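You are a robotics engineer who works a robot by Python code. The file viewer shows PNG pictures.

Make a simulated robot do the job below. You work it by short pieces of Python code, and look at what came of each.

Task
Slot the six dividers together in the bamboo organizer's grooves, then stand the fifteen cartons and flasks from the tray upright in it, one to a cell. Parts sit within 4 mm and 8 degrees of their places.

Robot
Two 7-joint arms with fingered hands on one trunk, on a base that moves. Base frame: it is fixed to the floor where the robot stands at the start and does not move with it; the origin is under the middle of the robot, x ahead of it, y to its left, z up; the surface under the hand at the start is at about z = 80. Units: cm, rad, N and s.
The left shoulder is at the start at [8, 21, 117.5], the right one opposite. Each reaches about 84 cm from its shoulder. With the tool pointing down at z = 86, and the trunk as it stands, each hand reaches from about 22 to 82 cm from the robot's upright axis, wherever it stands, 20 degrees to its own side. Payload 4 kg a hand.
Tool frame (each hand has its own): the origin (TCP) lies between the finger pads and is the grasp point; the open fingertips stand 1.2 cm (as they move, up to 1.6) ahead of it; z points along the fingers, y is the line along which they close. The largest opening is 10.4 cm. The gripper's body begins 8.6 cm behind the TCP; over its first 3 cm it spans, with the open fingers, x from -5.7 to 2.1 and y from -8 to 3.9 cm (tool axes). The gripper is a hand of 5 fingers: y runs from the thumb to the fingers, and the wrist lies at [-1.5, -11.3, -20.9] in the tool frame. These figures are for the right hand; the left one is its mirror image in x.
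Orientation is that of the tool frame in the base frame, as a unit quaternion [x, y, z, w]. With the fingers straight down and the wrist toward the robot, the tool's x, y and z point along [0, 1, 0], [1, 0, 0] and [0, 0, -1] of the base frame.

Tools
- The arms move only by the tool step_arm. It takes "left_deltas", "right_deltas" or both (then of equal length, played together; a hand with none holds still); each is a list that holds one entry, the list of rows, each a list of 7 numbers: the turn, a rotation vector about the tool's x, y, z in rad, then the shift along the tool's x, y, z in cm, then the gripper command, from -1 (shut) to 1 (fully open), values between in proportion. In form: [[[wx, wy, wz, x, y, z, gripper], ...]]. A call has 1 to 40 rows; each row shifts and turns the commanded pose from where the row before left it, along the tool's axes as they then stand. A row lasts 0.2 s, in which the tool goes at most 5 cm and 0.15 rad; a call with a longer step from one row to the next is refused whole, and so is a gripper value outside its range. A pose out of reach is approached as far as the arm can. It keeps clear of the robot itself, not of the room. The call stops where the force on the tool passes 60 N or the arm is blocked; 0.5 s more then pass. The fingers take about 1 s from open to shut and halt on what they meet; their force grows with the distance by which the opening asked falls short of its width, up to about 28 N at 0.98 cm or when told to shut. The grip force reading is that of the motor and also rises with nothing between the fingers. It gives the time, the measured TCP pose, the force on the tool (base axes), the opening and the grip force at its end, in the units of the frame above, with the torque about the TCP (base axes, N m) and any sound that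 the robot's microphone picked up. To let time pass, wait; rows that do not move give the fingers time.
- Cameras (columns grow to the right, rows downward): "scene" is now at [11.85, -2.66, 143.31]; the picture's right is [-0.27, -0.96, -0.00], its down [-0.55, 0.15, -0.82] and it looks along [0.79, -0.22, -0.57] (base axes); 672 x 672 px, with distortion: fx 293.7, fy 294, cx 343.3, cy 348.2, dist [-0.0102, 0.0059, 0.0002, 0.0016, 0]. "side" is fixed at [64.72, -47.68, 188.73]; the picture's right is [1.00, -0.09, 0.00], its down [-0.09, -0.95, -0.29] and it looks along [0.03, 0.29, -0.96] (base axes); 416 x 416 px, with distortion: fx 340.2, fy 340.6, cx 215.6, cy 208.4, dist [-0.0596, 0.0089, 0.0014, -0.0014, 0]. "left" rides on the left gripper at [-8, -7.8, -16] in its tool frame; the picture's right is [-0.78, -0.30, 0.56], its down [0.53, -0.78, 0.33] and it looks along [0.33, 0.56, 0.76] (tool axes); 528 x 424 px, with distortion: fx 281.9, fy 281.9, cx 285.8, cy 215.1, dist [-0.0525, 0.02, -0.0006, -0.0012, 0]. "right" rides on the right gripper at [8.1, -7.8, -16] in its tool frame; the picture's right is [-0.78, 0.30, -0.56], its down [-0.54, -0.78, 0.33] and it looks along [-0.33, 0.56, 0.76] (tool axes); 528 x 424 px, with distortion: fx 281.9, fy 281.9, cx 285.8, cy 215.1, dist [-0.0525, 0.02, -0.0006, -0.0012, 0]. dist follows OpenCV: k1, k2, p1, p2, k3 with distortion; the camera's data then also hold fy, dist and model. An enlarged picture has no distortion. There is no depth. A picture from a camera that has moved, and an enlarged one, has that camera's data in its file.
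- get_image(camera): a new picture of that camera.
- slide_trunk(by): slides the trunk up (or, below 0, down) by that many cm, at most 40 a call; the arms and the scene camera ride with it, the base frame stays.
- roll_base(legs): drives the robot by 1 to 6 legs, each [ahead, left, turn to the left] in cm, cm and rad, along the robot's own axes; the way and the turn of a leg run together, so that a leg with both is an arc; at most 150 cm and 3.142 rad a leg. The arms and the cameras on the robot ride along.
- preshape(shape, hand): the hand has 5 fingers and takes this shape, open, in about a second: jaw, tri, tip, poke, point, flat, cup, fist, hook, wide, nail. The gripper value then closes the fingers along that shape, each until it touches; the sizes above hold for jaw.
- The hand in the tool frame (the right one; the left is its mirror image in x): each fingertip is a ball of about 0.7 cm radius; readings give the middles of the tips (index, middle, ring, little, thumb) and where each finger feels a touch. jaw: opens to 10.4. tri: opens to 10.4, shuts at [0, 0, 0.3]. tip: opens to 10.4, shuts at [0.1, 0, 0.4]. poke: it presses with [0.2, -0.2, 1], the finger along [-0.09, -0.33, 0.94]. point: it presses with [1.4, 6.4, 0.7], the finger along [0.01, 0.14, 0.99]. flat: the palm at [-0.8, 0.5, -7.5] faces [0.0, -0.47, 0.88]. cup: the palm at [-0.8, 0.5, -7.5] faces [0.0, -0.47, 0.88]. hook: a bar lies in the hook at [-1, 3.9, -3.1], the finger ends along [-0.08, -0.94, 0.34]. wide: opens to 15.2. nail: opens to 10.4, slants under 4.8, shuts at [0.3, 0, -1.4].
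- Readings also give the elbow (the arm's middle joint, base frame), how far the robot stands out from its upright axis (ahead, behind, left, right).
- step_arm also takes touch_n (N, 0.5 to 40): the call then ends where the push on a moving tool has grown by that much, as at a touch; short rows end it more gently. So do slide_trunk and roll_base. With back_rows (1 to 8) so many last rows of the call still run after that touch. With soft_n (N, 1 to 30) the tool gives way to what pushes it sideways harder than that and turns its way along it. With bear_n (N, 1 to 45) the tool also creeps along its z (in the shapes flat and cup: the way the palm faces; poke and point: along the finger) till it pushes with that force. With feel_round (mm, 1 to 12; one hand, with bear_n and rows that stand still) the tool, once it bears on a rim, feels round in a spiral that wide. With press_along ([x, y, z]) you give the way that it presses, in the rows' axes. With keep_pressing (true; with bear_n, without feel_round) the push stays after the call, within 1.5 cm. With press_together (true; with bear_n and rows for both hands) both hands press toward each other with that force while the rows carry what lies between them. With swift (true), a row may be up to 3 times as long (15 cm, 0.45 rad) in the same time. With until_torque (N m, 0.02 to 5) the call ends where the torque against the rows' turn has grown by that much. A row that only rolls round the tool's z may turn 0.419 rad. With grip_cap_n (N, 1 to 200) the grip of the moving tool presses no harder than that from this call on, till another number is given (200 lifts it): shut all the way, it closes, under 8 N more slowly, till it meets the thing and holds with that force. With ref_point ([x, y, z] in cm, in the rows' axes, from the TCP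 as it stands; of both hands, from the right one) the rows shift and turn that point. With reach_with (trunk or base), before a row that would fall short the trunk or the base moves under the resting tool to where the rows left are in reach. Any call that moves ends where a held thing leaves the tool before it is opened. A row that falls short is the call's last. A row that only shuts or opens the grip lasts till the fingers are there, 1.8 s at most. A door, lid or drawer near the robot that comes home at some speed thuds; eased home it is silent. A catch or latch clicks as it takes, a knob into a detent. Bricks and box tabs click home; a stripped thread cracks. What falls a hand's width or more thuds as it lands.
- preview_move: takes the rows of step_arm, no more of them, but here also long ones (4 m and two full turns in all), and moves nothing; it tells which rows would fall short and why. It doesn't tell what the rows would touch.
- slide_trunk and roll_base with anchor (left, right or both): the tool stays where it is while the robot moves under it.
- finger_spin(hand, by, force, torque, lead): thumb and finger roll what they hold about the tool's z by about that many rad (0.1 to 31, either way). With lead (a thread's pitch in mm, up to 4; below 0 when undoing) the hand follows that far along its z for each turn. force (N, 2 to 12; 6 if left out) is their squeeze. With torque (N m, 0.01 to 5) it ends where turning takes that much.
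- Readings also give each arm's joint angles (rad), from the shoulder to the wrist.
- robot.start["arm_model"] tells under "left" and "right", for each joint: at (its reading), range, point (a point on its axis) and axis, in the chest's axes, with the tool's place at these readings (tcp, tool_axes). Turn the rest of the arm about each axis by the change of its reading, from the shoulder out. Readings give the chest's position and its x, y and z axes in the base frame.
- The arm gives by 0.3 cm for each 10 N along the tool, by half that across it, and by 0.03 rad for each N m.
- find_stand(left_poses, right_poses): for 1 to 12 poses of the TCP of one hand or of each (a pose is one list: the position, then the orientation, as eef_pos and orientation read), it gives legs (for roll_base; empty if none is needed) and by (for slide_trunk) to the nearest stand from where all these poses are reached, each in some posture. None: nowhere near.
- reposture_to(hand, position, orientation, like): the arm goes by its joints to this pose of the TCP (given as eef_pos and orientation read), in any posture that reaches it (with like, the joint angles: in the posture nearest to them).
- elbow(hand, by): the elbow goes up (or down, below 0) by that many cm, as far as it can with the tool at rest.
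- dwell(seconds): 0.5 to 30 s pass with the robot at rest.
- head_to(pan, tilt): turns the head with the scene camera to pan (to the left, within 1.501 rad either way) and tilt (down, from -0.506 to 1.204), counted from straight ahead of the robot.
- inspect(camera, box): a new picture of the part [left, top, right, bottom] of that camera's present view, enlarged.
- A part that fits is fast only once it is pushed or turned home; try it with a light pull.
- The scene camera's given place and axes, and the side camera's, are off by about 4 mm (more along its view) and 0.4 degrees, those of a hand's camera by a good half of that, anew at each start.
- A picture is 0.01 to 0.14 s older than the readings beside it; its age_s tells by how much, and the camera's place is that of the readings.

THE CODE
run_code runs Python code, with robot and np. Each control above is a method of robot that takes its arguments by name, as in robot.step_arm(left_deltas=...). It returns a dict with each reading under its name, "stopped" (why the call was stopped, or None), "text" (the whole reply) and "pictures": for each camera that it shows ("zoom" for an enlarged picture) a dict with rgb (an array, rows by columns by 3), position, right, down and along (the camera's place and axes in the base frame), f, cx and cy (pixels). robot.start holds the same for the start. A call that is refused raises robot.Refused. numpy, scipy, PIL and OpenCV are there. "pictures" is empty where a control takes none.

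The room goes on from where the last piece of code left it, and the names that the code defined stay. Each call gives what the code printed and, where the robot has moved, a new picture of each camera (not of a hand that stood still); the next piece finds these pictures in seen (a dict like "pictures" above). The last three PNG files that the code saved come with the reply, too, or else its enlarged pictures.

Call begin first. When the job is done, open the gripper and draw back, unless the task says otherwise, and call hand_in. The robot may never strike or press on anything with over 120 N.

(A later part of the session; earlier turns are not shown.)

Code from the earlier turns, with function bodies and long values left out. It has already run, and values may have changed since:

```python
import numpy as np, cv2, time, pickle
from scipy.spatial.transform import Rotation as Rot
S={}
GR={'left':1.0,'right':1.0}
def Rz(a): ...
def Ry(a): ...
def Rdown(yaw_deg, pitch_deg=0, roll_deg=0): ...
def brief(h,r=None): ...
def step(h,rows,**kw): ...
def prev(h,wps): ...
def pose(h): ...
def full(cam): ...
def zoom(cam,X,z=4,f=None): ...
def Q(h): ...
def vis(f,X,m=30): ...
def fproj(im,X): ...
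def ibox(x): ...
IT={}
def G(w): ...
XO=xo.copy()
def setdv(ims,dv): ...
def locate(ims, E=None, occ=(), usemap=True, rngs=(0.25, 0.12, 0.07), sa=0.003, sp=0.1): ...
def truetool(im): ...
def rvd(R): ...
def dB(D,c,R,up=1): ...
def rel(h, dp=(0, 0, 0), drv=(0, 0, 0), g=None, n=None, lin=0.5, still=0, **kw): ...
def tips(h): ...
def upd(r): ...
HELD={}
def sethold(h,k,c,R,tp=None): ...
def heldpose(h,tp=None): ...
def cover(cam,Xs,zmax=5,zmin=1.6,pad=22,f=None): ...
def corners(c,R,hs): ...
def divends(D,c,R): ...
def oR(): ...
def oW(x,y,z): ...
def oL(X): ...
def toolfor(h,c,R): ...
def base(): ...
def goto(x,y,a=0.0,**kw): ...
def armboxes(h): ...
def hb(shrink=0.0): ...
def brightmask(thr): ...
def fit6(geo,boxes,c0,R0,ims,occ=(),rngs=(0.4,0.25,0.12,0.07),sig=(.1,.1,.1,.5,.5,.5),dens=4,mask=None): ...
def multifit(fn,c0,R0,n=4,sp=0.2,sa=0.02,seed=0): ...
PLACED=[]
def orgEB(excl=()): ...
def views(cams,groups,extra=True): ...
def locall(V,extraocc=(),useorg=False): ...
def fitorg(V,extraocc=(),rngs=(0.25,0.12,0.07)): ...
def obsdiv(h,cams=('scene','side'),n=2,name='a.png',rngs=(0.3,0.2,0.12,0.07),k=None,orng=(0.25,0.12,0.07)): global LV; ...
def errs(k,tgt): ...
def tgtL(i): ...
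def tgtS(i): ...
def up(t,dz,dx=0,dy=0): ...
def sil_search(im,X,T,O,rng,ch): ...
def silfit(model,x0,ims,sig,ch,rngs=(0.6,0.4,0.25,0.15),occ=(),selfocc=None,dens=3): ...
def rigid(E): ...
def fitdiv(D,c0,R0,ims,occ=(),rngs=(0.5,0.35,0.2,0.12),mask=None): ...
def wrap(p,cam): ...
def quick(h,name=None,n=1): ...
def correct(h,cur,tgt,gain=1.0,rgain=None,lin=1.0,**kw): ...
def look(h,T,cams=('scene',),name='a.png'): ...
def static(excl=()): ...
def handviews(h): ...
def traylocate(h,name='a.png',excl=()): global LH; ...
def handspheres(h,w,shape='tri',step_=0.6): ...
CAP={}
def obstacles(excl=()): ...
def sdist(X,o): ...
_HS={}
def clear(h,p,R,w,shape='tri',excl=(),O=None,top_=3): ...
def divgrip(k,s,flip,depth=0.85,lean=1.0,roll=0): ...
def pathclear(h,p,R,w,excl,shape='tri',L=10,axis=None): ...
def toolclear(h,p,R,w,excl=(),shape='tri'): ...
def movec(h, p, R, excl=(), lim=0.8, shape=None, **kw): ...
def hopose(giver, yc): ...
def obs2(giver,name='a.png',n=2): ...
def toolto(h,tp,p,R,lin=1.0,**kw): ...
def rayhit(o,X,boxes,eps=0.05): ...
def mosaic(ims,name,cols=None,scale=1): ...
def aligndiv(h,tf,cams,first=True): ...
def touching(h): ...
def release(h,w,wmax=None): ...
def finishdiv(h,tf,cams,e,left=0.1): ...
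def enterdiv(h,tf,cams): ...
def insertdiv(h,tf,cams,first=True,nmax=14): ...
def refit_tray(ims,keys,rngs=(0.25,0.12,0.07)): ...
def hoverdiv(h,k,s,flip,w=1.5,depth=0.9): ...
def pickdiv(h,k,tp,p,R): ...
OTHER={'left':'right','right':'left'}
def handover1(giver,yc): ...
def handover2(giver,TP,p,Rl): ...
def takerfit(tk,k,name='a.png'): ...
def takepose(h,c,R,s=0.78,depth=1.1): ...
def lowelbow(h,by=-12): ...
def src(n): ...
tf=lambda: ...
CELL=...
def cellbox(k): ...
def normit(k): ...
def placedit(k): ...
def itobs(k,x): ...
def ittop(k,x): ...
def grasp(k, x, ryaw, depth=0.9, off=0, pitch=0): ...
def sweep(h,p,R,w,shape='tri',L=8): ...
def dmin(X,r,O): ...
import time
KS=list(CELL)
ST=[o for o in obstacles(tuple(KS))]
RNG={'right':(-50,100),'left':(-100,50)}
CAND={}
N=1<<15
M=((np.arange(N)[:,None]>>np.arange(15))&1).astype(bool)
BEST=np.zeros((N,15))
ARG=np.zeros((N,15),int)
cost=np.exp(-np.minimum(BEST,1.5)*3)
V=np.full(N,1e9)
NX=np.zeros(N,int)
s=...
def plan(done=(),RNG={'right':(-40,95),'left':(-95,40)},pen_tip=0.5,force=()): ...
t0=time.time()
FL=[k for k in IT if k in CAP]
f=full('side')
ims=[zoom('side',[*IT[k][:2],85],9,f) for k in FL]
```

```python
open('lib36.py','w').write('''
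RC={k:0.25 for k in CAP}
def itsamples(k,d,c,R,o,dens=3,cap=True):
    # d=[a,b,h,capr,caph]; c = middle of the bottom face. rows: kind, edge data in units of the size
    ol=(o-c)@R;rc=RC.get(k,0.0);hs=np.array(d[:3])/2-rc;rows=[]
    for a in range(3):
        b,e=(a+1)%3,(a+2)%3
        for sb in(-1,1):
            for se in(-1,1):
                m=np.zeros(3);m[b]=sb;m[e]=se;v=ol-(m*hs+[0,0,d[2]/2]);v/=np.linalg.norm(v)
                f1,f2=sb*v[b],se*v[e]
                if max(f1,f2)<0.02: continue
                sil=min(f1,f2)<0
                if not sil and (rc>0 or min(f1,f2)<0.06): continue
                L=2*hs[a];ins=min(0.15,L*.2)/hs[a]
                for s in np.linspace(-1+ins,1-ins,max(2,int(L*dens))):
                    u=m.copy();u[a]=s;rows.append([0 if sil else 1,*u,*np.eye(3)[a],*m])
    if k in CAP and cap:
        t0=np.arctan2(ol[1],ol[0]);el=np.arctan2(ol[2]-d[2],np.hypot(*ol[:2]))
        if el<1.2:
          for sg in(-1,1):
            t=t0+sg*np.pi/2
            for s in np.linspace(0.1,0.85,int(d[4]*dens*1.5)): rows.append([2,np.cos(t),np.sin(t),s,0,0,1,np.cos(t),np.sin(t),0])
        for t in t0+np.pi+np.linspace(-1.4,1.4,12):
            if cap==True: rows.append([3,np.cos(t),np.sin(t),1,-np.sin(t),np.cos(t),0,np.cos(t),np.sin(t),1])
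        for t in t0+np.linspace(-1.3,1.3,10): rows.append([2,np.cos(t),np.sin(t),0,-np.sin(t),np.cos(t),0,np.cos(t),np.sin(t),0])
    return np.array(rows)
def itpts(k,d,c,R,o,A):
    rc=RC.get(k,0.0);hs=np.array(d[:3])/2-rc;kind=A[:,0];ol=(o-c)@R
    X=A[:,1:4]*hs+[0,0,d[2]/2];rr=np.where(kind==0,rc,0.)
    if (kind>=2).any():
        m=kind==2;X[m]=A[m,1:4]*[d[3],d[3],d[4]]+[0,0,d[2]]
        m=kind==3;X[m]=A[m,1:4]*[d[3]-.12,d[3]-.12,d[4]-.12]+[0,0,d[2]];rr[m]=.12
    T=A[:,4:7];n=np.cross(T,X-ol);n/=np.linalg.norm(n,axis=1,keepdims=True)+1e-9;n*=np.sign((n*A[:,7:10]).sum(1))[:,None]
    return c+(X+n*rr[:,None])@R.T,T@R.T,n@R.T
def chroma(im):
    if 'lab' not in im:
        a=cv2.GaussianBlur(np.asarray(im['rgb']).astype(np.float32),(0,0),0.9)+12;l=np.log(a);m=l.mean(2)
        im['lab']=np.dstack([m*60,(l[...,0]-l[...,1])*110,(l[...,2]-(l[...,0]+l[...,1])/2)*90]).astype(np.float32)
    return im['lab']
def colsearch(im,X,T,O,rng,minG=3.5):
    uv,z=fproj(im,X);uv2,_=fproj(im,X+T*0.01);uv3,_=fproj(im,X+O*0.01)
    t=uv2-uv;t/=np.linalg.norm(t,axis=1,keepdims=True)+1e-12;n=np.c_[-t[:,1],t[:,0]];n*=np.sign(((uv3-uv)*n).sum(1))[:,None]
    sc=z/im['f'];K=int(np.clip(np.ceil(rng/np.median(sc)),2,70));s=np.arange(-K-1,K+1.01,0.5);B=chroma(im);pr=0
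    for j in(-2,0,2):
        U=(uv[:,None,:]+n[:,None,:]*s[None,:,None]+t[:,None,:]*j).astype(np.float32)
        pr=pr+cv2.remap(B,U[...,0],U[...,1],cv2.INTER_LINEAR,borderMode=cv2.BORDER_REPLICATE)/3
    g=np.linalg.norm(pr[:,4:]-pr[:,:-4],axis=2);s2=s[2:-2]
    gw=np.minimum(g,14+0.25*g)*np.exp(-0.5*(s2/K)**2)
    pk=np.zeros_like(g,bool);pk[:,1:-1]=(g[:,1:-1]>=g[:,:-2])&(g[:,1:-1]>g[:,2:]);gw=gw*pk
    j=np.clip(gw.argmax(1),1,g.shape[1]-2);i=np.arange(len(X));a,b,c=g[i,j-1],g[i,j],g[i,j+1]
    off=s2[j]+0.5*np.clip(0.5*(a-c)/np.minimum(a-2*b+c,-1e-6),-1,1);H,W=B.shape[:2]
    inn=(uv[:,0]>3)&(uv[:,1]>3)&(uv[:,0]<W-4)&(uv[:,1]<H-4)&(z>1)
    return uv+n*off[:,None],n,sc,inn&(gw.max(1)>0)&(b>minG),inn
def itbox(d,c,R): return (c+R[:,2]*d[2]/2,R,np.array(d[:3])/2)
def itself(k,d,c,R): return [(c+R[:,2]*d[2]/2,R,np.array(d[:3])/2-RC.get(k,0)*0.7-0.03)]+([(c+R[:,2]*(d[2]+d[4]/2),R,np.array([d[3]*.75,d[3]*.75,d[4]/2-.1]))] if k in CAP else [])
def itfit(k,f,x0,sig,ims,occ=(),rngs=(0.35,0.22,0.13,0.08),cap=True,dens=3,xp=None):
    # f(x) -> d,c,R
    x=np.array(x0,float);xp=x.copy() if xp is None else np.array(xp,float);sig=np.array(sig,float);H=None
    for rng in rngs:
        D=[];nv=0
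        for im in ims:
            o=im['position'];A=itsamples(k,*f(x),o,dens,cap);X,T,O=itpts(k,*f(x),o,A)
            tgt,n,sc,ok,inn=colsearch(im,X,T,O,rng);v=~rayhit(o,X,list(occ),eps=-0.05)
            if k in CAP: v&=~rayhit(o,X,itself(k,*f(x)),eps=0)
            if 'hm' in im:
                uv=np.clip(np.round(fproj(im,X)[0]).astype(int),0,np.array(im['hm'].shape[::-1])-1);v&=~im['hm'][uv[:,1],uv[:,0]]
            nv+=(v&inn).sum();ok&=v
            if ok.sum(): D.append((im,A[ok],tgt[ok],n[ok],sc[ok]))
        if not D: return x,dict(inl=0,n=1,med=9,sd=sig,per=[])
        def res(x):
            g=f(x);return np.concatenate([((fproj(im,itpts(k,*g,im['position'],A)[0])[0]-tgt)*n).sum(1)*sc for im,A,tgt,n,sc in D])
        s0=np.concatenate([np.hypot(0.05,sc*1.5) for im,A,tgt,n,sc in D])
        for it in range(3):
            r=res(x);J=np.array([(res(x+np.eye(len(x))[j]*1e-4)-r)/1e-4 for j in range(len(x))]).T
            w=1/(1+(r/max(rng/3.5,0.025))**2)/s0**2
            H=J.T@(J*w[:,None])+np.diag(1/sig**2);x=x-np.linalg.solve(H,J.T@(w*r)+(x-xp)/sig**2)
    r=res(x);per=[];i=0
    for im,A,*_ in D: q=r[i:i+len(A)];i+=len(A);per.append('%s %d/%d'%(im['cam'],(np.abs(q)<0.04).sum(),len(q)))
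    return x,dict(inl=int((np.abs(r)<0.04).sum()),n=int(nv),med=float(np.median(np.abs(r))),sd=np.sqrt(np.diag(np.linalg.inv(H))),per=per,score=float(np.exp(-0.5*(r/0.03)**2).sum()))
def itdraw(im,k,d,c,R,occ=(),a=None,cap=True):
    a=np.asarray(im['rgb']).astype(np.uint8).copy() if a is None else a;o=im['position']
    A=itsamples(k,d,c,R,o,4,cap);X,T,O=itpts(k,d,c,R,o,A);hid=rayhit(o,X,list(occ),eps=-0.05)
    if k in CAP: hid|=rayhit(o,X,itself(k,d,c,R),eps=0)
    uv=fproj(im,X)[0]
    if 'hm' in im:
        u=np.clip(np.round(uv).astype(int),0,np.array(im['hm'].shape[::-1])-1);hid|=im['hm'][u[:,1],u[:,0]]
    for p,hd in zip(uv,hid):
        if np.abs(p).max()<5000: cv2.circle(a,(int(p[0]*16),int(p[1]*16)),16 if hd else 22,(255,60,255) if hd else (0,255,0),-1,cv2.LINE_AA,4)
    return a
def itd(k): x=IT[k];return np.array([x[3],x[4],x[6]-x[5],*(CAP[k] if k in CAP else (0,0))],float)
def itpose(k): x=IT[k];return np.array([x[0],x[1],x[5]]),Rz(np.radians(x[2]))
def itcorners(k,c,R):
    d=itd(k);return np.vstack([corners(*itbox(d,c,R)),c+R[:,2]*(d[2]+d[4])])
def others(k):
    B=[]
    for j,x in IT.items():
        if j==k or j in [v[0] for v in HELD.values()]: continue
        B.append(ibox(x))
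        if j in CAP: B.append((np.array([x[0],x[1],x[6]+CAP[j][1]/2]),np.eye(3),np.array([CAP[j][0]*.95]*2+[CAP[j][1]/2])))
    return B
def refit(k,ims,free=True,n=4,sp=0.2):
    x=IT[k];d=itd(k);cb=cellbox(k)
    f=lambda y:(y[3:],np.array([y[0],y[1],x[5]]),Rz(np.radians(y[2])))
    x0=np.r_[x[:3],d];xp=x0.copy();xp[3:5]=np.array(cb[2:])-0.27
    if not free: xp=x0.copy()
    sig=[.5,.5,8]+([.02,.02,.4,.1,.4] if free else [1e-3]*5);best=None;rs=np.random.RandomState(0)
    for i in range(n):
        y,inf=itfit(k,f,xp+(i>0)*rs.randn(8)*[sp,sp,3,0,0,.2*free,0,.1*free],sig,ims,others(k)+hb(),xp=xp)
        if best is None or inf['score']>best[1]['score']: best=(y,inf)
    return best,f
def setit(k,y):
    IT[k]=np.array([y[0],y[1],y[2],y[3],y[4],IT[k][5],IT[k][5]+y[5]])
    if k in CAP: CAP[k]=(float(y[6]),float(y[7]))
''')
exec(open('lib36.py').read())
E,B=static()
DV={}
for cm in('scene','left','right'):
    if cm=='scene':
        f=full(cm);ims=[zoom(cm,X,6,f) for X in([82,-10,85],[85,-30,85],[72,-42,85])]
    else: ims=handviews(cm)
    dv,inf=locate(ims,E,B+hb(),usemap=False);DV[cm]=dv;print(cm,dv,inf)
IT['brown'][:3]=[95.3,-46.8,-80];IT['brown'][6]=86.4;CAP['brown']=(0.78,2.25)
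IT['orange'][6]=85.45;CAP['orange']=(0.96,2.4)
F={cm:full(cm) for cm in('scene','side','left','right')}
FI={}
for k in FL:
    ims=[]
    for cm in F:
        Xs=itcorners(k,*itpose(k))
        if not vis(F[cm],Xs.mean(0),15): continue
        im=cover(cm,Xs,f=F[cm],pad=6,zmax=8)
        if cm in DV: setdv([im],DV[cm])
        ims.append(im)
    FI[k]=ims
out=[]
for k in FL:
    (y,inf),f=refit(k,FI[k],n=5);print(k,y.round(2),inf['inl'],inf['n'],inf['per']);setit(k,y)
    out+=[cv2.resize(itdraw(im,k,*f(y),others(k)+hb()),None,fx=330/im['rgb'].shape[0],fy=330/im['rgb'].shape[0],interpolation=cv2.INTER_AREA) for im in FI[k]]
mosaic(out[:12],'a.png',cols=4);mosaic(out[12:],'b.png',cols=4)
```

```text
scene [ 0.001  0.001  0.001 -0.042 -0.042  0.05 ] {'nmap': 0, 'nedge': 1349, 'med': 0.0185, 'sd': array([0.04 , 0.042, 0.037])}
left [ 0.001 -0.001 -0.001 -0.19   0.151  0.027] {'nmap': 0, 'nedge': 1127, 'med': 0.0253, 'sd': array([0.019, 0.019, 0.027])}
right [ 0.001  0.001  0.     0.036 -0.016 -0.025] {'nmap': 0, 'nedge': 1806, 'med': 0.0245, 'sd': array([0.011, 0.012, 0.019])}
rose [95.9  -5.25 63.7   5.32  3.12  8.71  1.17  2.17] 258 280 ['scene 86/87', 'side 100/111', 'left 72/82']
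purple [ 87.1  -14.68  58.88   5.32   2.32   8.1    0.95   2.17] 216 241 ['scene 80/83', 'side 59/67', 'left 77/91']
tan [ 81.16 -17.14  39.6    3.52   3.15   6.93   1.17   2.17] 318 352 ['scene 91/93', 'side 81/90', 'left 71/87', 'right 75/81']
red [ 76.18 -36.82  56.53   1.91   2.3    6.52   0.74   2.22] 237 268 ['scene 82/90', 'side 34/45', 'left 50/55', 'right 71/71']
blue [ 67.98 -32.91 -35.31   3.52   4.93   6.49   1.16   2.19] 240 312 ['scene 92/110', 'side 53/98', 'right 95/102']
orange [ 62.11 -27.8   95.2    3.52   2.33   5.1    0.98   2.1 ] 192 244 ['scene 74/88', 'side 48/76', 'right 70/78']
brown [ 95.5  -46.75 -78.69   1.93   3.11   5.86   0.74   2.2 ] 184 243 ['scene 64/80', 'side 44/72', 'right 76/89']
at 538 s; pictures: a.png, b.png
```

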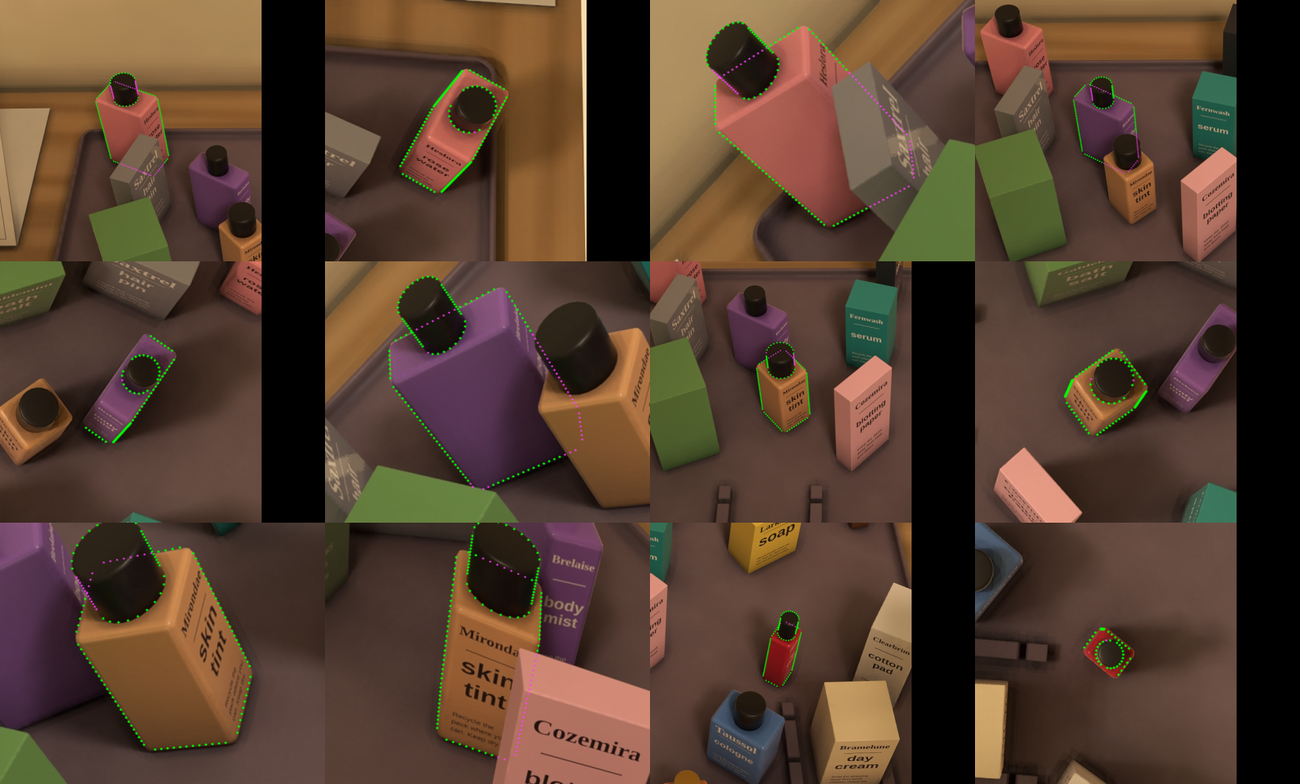

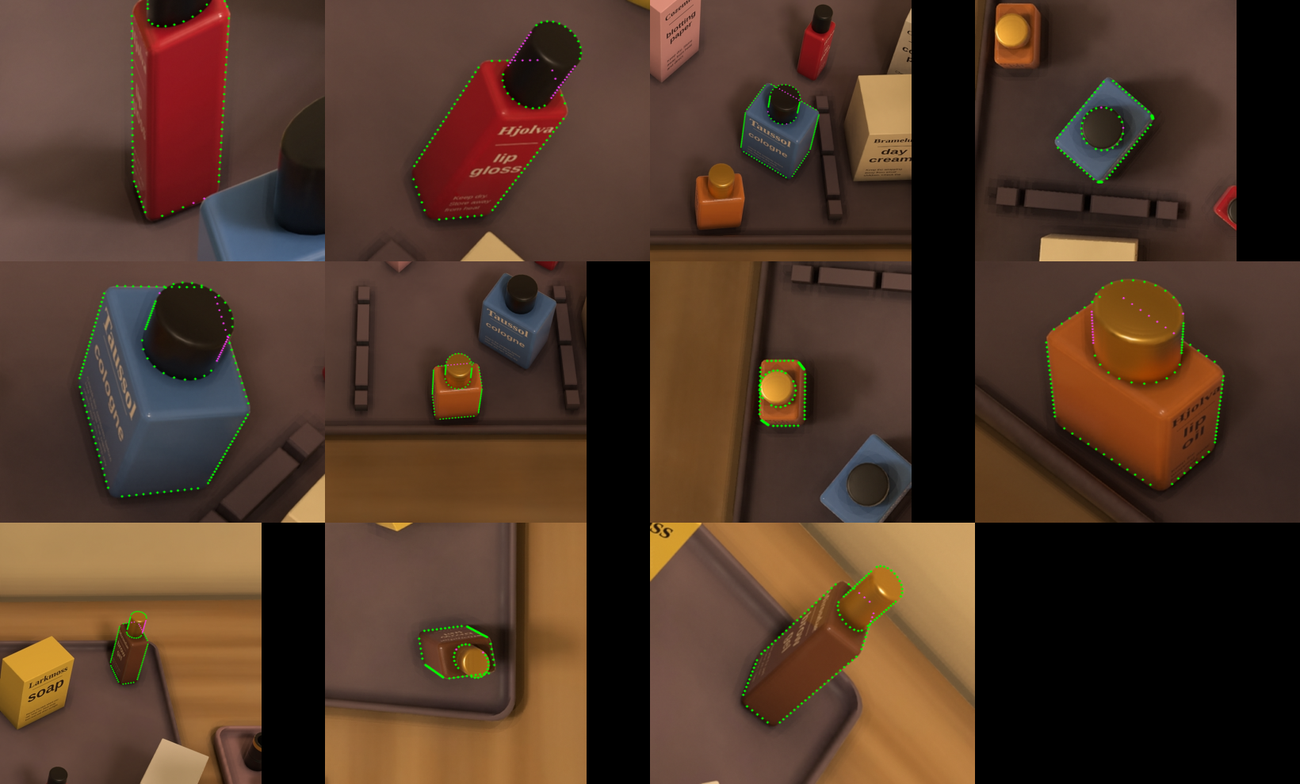

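```python
t=open('lib36.py').read()
t=t.replace("v=~rayhit(o,X,list(occ),eps=-0.05)","v=~hidden(o,X,occ)").replace("hid=rayhit(o,X,list(occ),eps=-0.05)","hid=hidden(o,X,occ)")
t+='''
def hidden(o,X,occ):
    hid=rayhit(o,X,[b for b in occ if isinstance(b,tuple)],eps=-0.05)
    for C in occ:
        if isinstance(C,tuple): continue
        C=C[np.linalg.norm(C[:,:3]-o,axis=1)>C[:,3]+3.0]
        v=X-o;L=np.linalg.norm(v,axis=1);u=v/L[:,None];q=C[:,:3]-o
        s=np.clip(u@q.T,0,L[:,None]);d2=(q*q).sum(1)[None]-2*s*(u@q.T)+s*s
        hid|=(d2<C[:,3]**2).any(1)
    return hid
def hocc(pad=0.15):
    out=[]
    for h in('left','right'):
        p,R=pose(h);X,r=sweep(h,p,R,round(S[h+'_gripper_width'],1),S[h+'_shape']);out.append(np.c_[X,r+pad+np.clip(r-1,0,1)*0.5])
    return out+armboxes('left')+armboxes('right')
SG={'right':1,'left':-1}
def baseY(h,y,yaw): s=SG[h];return y+s*(15-13*np.sin(np.radians(s*yaw)))
def stow(h,z=104):
    b=base();p,R=pose(h)
    if p[2]<z-3: movec(h,[p[0],p[1],z-2],R,quiet=True,lim=-0.2)
    movec(h,[b[0]+38,b[1]-SG[h]*22,z],Rdown(SG[h]*15),quiet=True)
def capshift(k,shape):
    if k not in CAP or shape!='tri': return 0
    r=CAP[k][0]+0.73;return (r-np.sqrt(r*r-0.85**2))/2
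def gpose(k,x,g):
    p,R,w=grasp(k,x,g['ryaw'],g['depth'],g['off'],g['pitch']);return p-R[:,1]*capshift(k,g['shape']),R,w
def handfit(h,k,name='a.png'):
    # the standing item as the hand's camera sees it
    d=itd(k);c,R=itpose(k);im=cover(h,itcorners(k,c,R),pad=14,zmax=6);occ=others(k)+hocc()
    f=lambda y:(d,c+y[:3],Rz(np.radians(y[3]))@R);best=None;rs=np.random.RandomState(0)
    for i in range(5):
        y,inf=itfit(k,f,(i>0)*rs.randn(4)*[.15,.15,.05,1],[.25,.25,.12,1.5],[im],occ,xp=np.zeros(4))
        if best is None or inf['score']>best[1]['score']: best=(y,inf)
    y,inf=best;print(' seen off by',y.round(2),inf['inl'],inf['n'],'sd',inf['sd'].round(2))
    if name: mosaic([itdraw(im,k,*f(y),occ)]+[itdraw(zoom(cm,c+[0,0,8],6),k,d,c,R,occ) for cm in('scene','side')],name,cols=3)
    if inf['inl']<0.55*inf['n']: raise RuntimeError('poor fit')
    x=IT[k].copy();x[:2]+=y[:2];x[5:7]+=y[2];x[2]+=y[3]
    return x,truetool(im)
def hoveritem(h,k,py,fl,shape='tri',off=0,depth=0.95,pitch=0,bx=None,by=None,gap=1.4):
    global GP
    g=dict(h=h,k=k,py=py,fl=fl,ryaw=py+fl,shape=shape,off=off,depth=depth,pitch=pitch);p,R,w=gpose(k,IT[k],g);g['w']=w;GP=g
    ty=(IT[k][2]+py+fl+180)%360-180
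    pp,Rp,_=gpose(k,placedit(k),dict(g,ryaw=py))
    print('pick yaw %.0f'%ty,'clear',clear(h,p,R,w+gap,shape,(k,),top_=2),'place',clear(h,pp,Rp,w+.7,shape,(k,),top_=2))
    by=baseY(h,p[1],ty) if by is None else by;bx=(21 if p[0]>85 else 18) if bx is None else bx
    if S[h+'_shape']!=shape: upd(robot.preshape(shape=shape,hand=h));GR[h]=1.0
    b=base()
    if np.hypot(b[0]-bx,b[1]-by)>2.5: goto(bx,by,0)
    GR[h]=G(w+gap)
    t=prev(h,[(p+[0,0,13],R),(p,R)])['text']
    if not t.startswith('every'): raise RuntimeError(t[:500])
    movec(h,p+[0,0,13],R,quiet=True);movec(h,p+[0,0,3.0],R,lim=0.3,lin=2.5,quiet=True)
    tips(h);x,tp=handfit(h,k);p,R,w=gpose(k,x,g);print(' to go',p-tp[0],rvd(R@tp[1].T),'q',np.round(Q(h),2));g.update(x=x,tp=tp)
def inhand(h,name=None,sig=(.05,.05,.08,.2,.2,.2),n=4):
    k=HELD[h][0];d=itd(k);im=cover(h,itcorners(k,*heldpose(h)),pad=18,zmax=6);tp=truetool(im);c0,R0_=heldpose(h,tp)
    c,R,inf,occ=fitit(k,c0,R0_,[im],sig,n);old=HELD[h];sethold(h,k,c,R,tp)
    print(' in hand',HELD[h][1].round(2),'slip',(HELD[h][1]-old[1]).round(2),rvd(HELD[h][2]@old[2].T).round(1),inf['inl'],inf['n'],'gf',S[h+'_grip_force'])
    if name: mosaic([itdraw(im,k,d,c,R,occ,cap=2)],name)
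    return inf
def fitit(k,c0,R0_,ims,sig=(.05,.05,.08,.2,.2,.2),n=3,cap=2,occ=None):
    d=itd(k);top=c0+R0_[:,2]*(d[2]+d[4]-1);occ=others(k)+hocc()+orgEB((k,))[1] if occ is None else occ
    def f(y):
        R=Rot.from_rotvec(y[:3]).as_matrix()@R0_;return d,top+y[3:]-R[:,2]*(d[2]+d[4]-1),R
    best=None;rs=np.random.RandomState(0)
    for i in range(n+16):
        if i>=n and best[1]['inl']>0.72*best[1]['n']: break
        y,inf=itfit(k,f,(i>0)*rs.randn(6)*np.array(sig)*(0.4 if i<n else 1),sig,ims,occ,cap=cap,xp=np.zeros(6),rngs=(0.35,0.22,0.13,0.08) if i%2==0 else (0.6,0.4,0.25,0.13,0.08))
        if best is None or inf['score']>best[1]['score']: best=(y,inf)
    y,inf=best;return *f(y)[1:],inf,occ
def pickitem(force=7,force2=None):
    g=GP;h=g['h'];k=g['k'];x=g['x'];p,R,w=gpose(k,x,g)
    toolto(h,g['tp'],p+[0,0,2.2],R,lin=2)
    r=rel(h,[0,0,-2.2],n=1,touch_n=2.5);brief(h)
    if r['stopped']: raise RuntimeError(r['stopped'])
    step(h,[[0]*6+[-1]]*2,grip_cap_n=force);tips(h)
    if force2: step(h,[[0]*6+[-1]]*2,grip_cap_n=force2);tips(h)
    sethold(h,k,np.array([x[0],x[1],x[5]]),Rz(np.radians(x[2])),(p,R))
    r=rel(h,[0,0,2.5],n=3);brief(h);tips(h);inhand(h,'a.png')
'''
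open('lib36.py','w').write(t);exec(t)
hoveritem('left','red',-45,0)
```

```text
pick yaw 12 clear [(2.53, 'cream', 'thumb'), (4.84, 'white', 'thumb')] place [(3.43, 'wall', 'middle'), (3.45, 'S3', 'index')]
base [ 18.573 -54.889   0.004] None
left w 2.88 gf 0.2 [[-0.86, 2.14, 0.29], [0.88, 2.09, 0.4], [2.53, -0.66, -5.46], [3.58, -0.89, -6.28], [0.04, -2.19, 0.26]] []
 seen off by [0.15 0.06 0.06 0.04] 83 91 sd [0.03 0.04 0.08 0.92]
 to go [ 0.151 -0.212 -2.706] [ 0.027  0.179 -0.055] q [ 0.53  0.61 -0.93  1.51  0.11 -1.34  0.65]
at 545 s; pictures: scene, right, left, side, a.png
```

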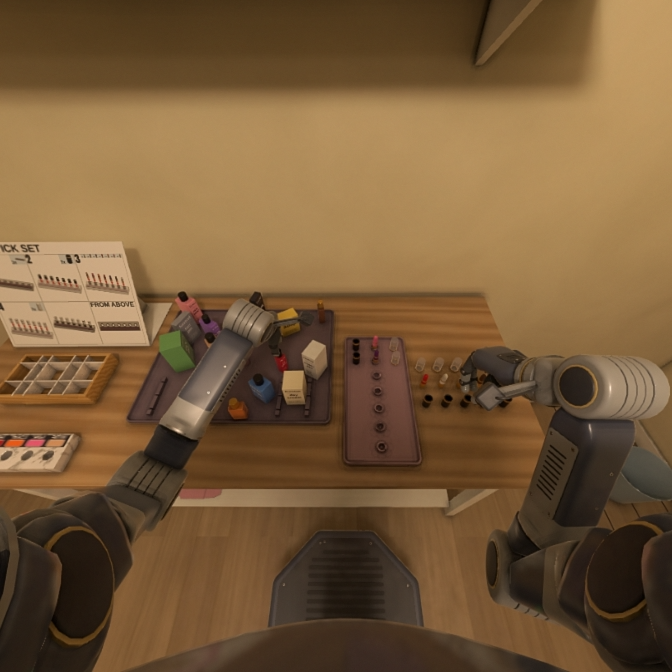

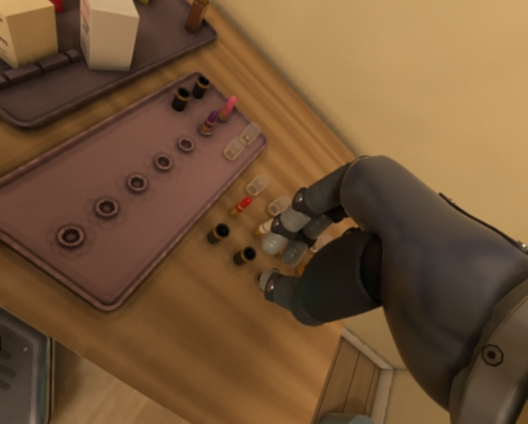

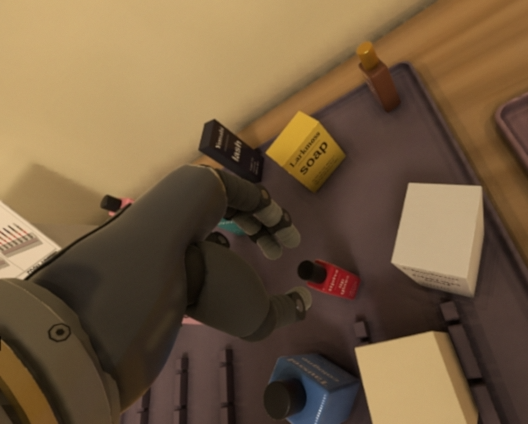

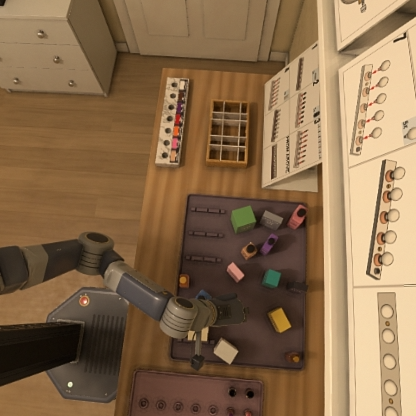

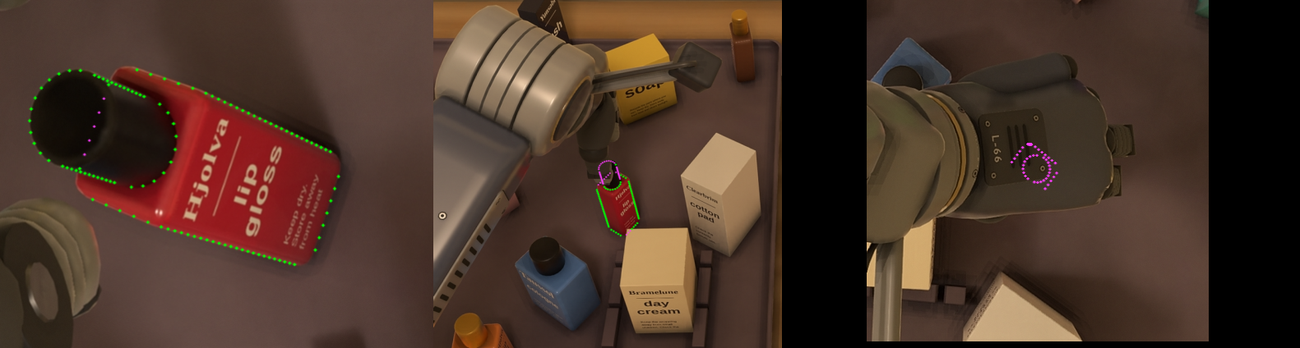

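```python
pickitem(7)
```

```text
left p [ 76.11  -36.935  88.98 ] yaw 11.6 z [ 0.003  0.001 -1.   ] F [-0.5, 0.7, 0.5] w 2.88 gf 0.1 stop None 
left w 0.96 gf 3.5 [[-0.9, 0.86, 0.46], [0.86, 1.16, 0.4], [2.53, -0.66, -5.46], [3.58, -0.89, -6.28], [0.02, -1.63, 0.29]] [('left_touch', [[-0.52, 0.41, 0.52], None, None, None, [0.02, -0.91, 0.3]])]
left p [ 76.083 -37.011  91.42 ] yaw 11.1 z [ 0.003  0.001 -1.   ] F [0.3, -0.3, -0.2] w 0.79 gf 4.8 stop None 
left w 0.79 gf 4.8 [[-1.01, 0.84, 0.33], [0.8, 0.92, 0.27], [2.5, -0.71, -6.22], [3.59, -0.66, -6.8], [0.03, -1.4, 0.28]] [('left_touch', [[-0.62, 0.47, 0.35], [0.55, 0.45, 0.29], None, None, [0.04, -0.73, 0.32]])]
 in hand [-0.08  0.05  8.15] slip [-0.08 -0.08  0.01] [-1.4  0.3  0.6] 50 50 gf 4.8
at 549 s; pictures: scene, left, side, a.png
```

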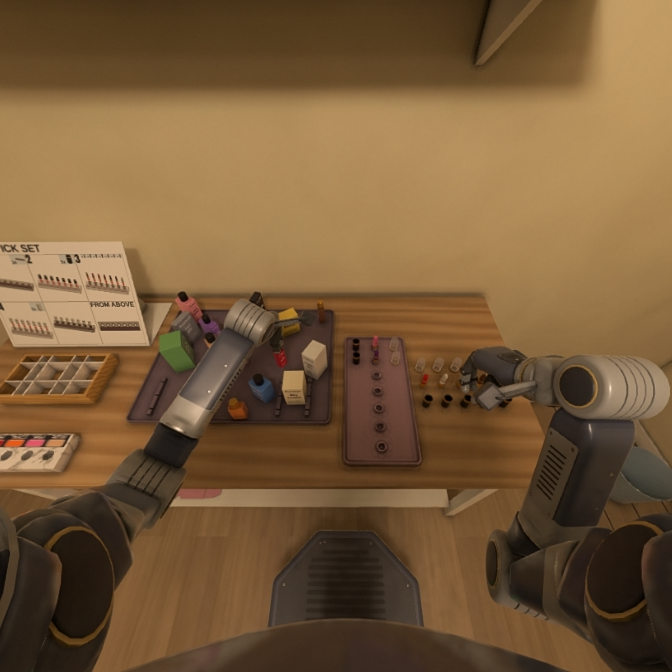

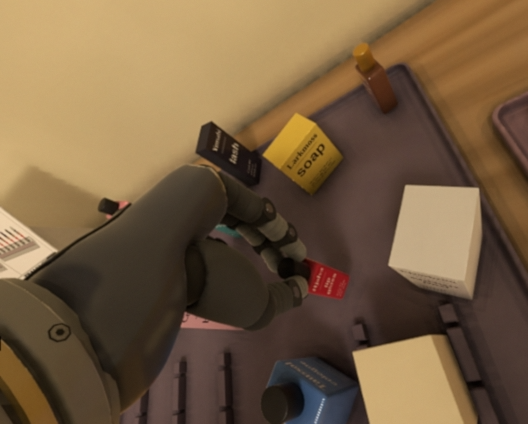

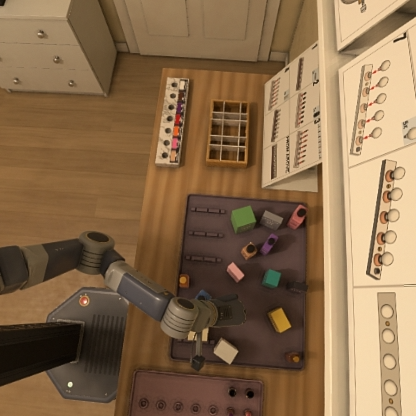

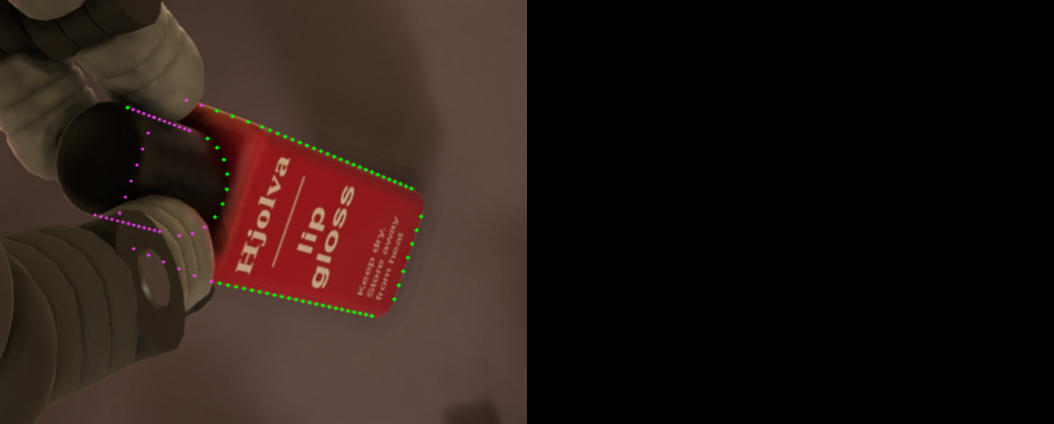

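```python
open('lib37.py','w').write('''
def stow(h,z=104):
    b=base();p,R=pose(h)
    if p[2]<z-3: movec(h,[p[0],p[1],z-2],R,quiet=True,lim=-0.2)
    movec(h,[b[0]+39,b[1]-SG[h]*20,z],Rdown(SG[h]*25),quiet=True)
def ittarget(k,z=0):
    cx,cy,_,_=cellbox(k);return oW(cx,cy,XO[15]+z),Rz(np.radians(XO[2]+GP['fl']))
def iterr(k,c,R,quiet=False):
    ct,Rt=ittarget(k);d=itd(k);e=oR().T@(c-ct);rv=oR().T@rvd(R@Rt.T);cb=cellbox(k)
    P=np.array([oR().T@(c+R@[a*d[0]/2,b*d[1]/2,0]-ct) for a in(-1,1) for b in(-1,1)])
    m=np.array(cb[2:])/2-np.abs(P[:,:2]).max(0)
    if not quiet: print('  bottom off',e.round(2),'rot',rv.round(1),'margin',m.round(2))
    return e,rv,m
def lookit(h,k=None,name='a.png',cams=None,n=2,sig=(.03,.03,.06,.15,.15,.15),org=True):
    held=k is None
    if held: k=HELD[h][0];c,R=heldpose(h)
    else: c,R=itpose(k)
    d=itd(k);cams=cams or (h,'scene','side',OTHER[h]);Xs=itcorners(k,c,R)
    V=views(cams,[Xs])
    own=[itbox(d,c,R)]
    if held: IT[k]=IT[k].copy()
    locall(V,own)
    if org: fitorg(V,own)
    if held: tp=truetool(V[h][0]);c,R=heldpose(h,tp)
    ims=[]
    for cm,v in V.items():
        if cm in('left','right'): ims+=v[:-2]
        else:
            im=cover(cm,Xs,pad=5,zmax=7)
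            if 'dv' in v[0]: setdv([im],v[0]['dv'])
            ims.append(im)
    c,R,inf,occ=fitit(k,c,R,ims,sig,n,cap=True)
    if name: mosaic([itdraw(im,k,d,c,R,occ) for im in ims],name)
    if inf['inl']<0.55*inf['n']: raise RuntimeError('poor fit %s'%inf)
    if held:
        old=HELD[h];sethold(h,k,c,R,tp);print(' slip',(HELD[h][1]-old[1]).round(2),rvd(HELD[h][2]@old[2].T).round(1),inf['inl'],inf['n'],inf['per'],'sd',np.degrees(inf['sd'][:3]).round(1))
    else: print(' fit',inf['inl'],inf['n'],inf['per'])
    global CUR;CUR=(c,R)
    return iterr(k,c,R)
def nbtop(k):
    c,_=ittarget(k);d=itd(k);z=84.31
    for j in PLACED:
        if j in IT and j!=k:
            q=np.abs(IT[j][:2]-c[:2])-(IT[j][3:5]+d[:2])/2
            if q.max()<1.6: z=max(z,ittop(j,IT[j]))
    return z
def carry(by=None,bx=18):
    g=GP;h=g['h'];k=g['k'];c,R=heldpose(h)
    rel(h,[0,0,93.2-c[2]],lin=2.5);b=base()
    zt=nbtop(k)+1.2-XO[15];p,R=toolfor(h,*ittarget(k,zt));pz=pose(h)[0][2]
    by=min(22,baseY(h,p[1],g['py'])) if by is None else by
    movec(h,[b[0]+min(p[0]-bx,52),b[1]+p[1]-by,pz],R,lin=2.5,ang=0.1,quiet=True)
    goto(bx,by,0);tips(h);inhand(h)
    p,R=toolfor(h,*ittarget(k,zt))
    t=prev(h,[(np.r_[p[:2],max(pz,p[2])],R),(p-[0,0,zt],R)])['text']
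    if not t.startswith('every'): raise RuntimeError(t[:500])
    movec(h,np.r_[p[:2],max(pz,p[2])],R,lin=2.5,quiet=True)
    if pz>p[2]+0.3: movec(h,p,R,lin=2,quiet=True)
    print('q',np.round(Q(h),2));return lookit(h)
def enter(err,nmax=10,tol=0.045):
    g=GP;h=g['h'];k=g['k'];e,rv,m=err;znb=nbtop(k)-XO[15]
    for it in range(nmax):
        if np.linalg.norm(rv)>10: raise RuntimeError('large turn')
        if e[2]<3.3: break
        tilt=np.linalg.norm(rv[:2])
        if e[2]>znb+0.3 and e[2]>4.8 and (np.abs(e[:2]).max()>0.16 or tilt>1.0 or abs(rv[2])>1.5): r=correct(h,CUR,ittarget(k,znb+0.7),1.0,1.0,lin=2)
        elif e[2]>4.8: r=correct(h,CUR,ittarget(k,max(4.1,e[2]-4)),1.0,1.0,lin=4.5,touch_n=2.5)
        elif m.min()>tol and tilt<0.9: r=correct(h,CUR,ittarget(k,2.8),0.8,0.8,lin=2,touch_n=2.5)
        elif e[2]<3.68: print('on the rim, lifting');r=rel(h,[0,0,4.1-e[2]],n=1)
        else: r=correct(h,CUR,ittarget(k,4.0),1.0,1.0,lin=2,touch_n=2.5)
        if r['stopped']: brief(h,r)
        e,rv,m=lookit(h)
    if e[2]>=3.3: raise RuntimeError('not entered')
    return e,rv,m
def setdown(err,left=0.08,gap=0.7):
    g=GP;h=g['h'];k=g['k'];e,rv,m=err
    r=correct(h,CUR,ittarget(k,left),0.7,0.7,lin=4,touch_n=2.5);brief(h,r)
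    if r['stopped']:
        e,rv,m=lookit(h)
        if e[2]>0.4: raise RuntimeError('stopped high')
    w0=S[h+'_gripper_width'];release(h,max(g['w'],w0+0.3)+gap)
    del HELD[h];IT[k]=placedit(k);IT[k][2]+=g['fl'];PLACED.append(k)
    r=rel(h,[0,0,3.2],lin=1.2);brief(h,r)
    e,rv,m=lookit(h,k,sig=(.02,.02,.04,.15,.15,.15));IT[k][2]-=g['fl']
''')
exec(open('lib37.py').read())
stow('right')
err=carry()
```

```text
base [18.152 21.732 -0.008] None
left w 0.77 gf 4.6 [[-0.87, 0.88, 0.44], [0.92, 0.9, 0.3], [2.52, -0.61, -6.33], [3.7, -0.62, -6.95], [-0.04, -1.37, 0.28]] [('left_touch', [[-0.6, 0.51, 0.43], [0.53, 0.43, 0.34], None, None, [-0.09, -0.78, 0.28]])]
 in hand [-0.12 -0.09  8.12] slip [-0.04 -0.15 -0.03] [ 1.4  0.1 -0.2] 53 55 gf 4.6
q [ 0.43  0.79 -0.88  1.3   0.81 -1.2  -0.32]
organizer at [71.928 24.356  0.655] moved [0.005 0.008 0.047] 1704 2002
 slip [-0.07 -0.    0.18] [ 0.9 -1.3  2.6] 196 240 ['left 63/65', 'scene 49/55', 'side 47/51', 'right 37/67'] sd [0.2 0.2 0.7]
  bottom off [-0.09 -0.07  4.61] rot [-0.4  1.5 -2.6] margin [0.   0.03]
at 561 s; pictures: scene, right, left, side, a.png
```

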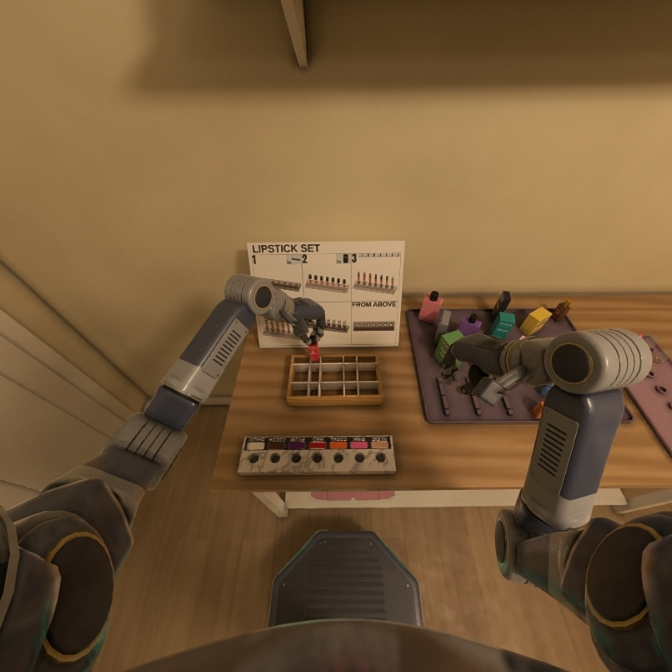

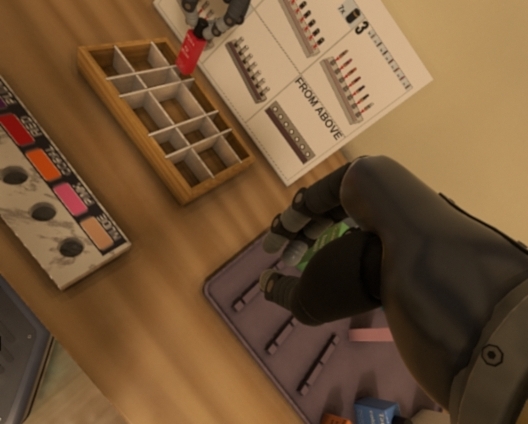

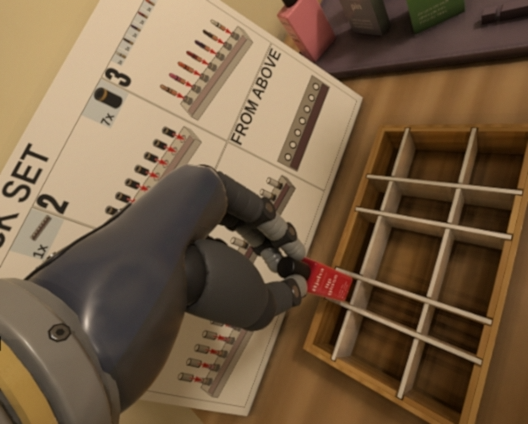

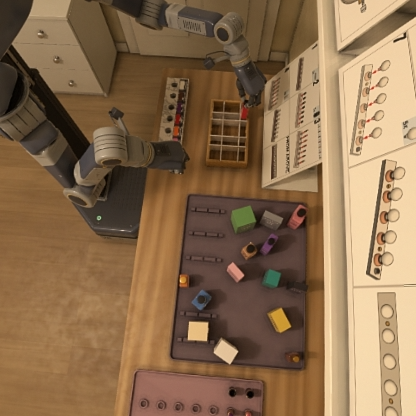

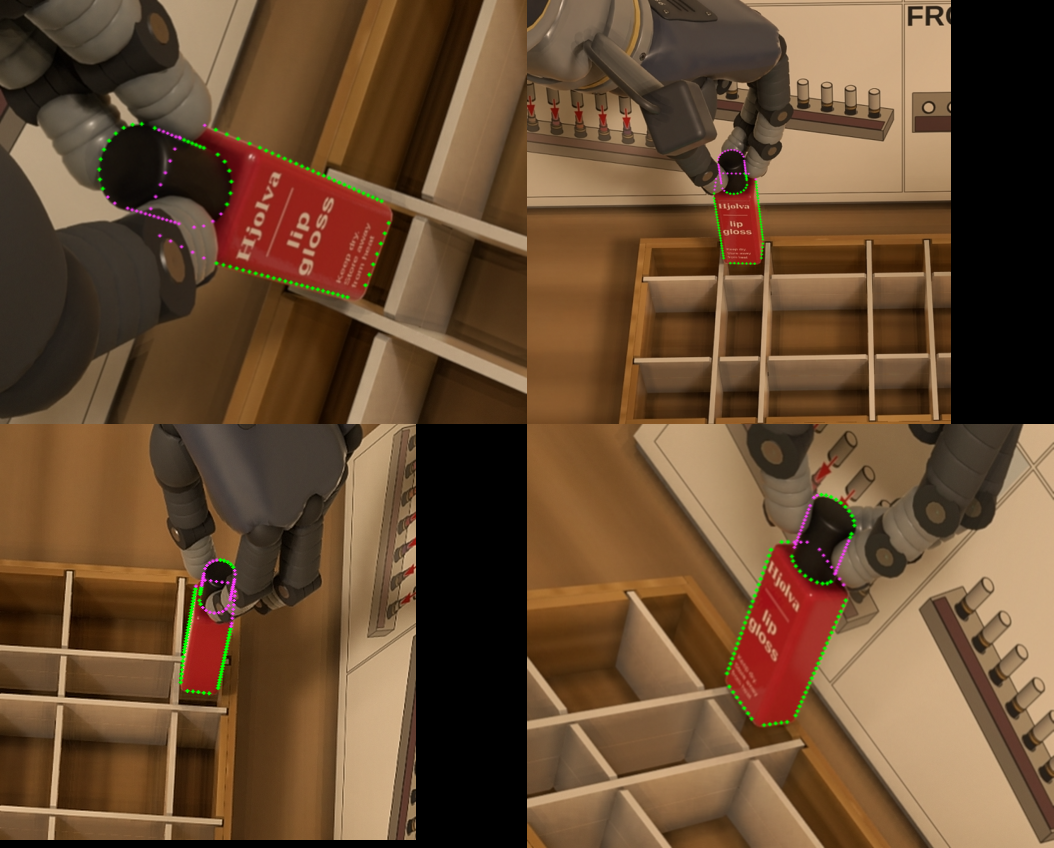

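```python
err=enter(err)
```

```text
slip [-0.02 -0.    0.03] [ 0.1 -0.3  0.1] 167 204 ['left 38/43', 'scene 36/39', 'side 53/54', 'right 40/66'] sd [0.2 0.2 0.8]
  bottom off [-0.05 -0.03  3.95] rot [-0.1  0.6 -0. ] margin [0.09 0.12]
 slip [-0.06 -0.02  0.04] [ 0.2 -0.6  1.1] 124 179 ['left 48/56', 'scene 15/22', 'side 33/45', 'right 28/55'] sd [0.2 0.4 0.9]
  bottom off [ 0.01 -0.03  2.8 ] rot [-0.4  0.3 -1. ] margin [0.11 0.1 ]
at 563 s; pictures: scene, left, side, a.png
```

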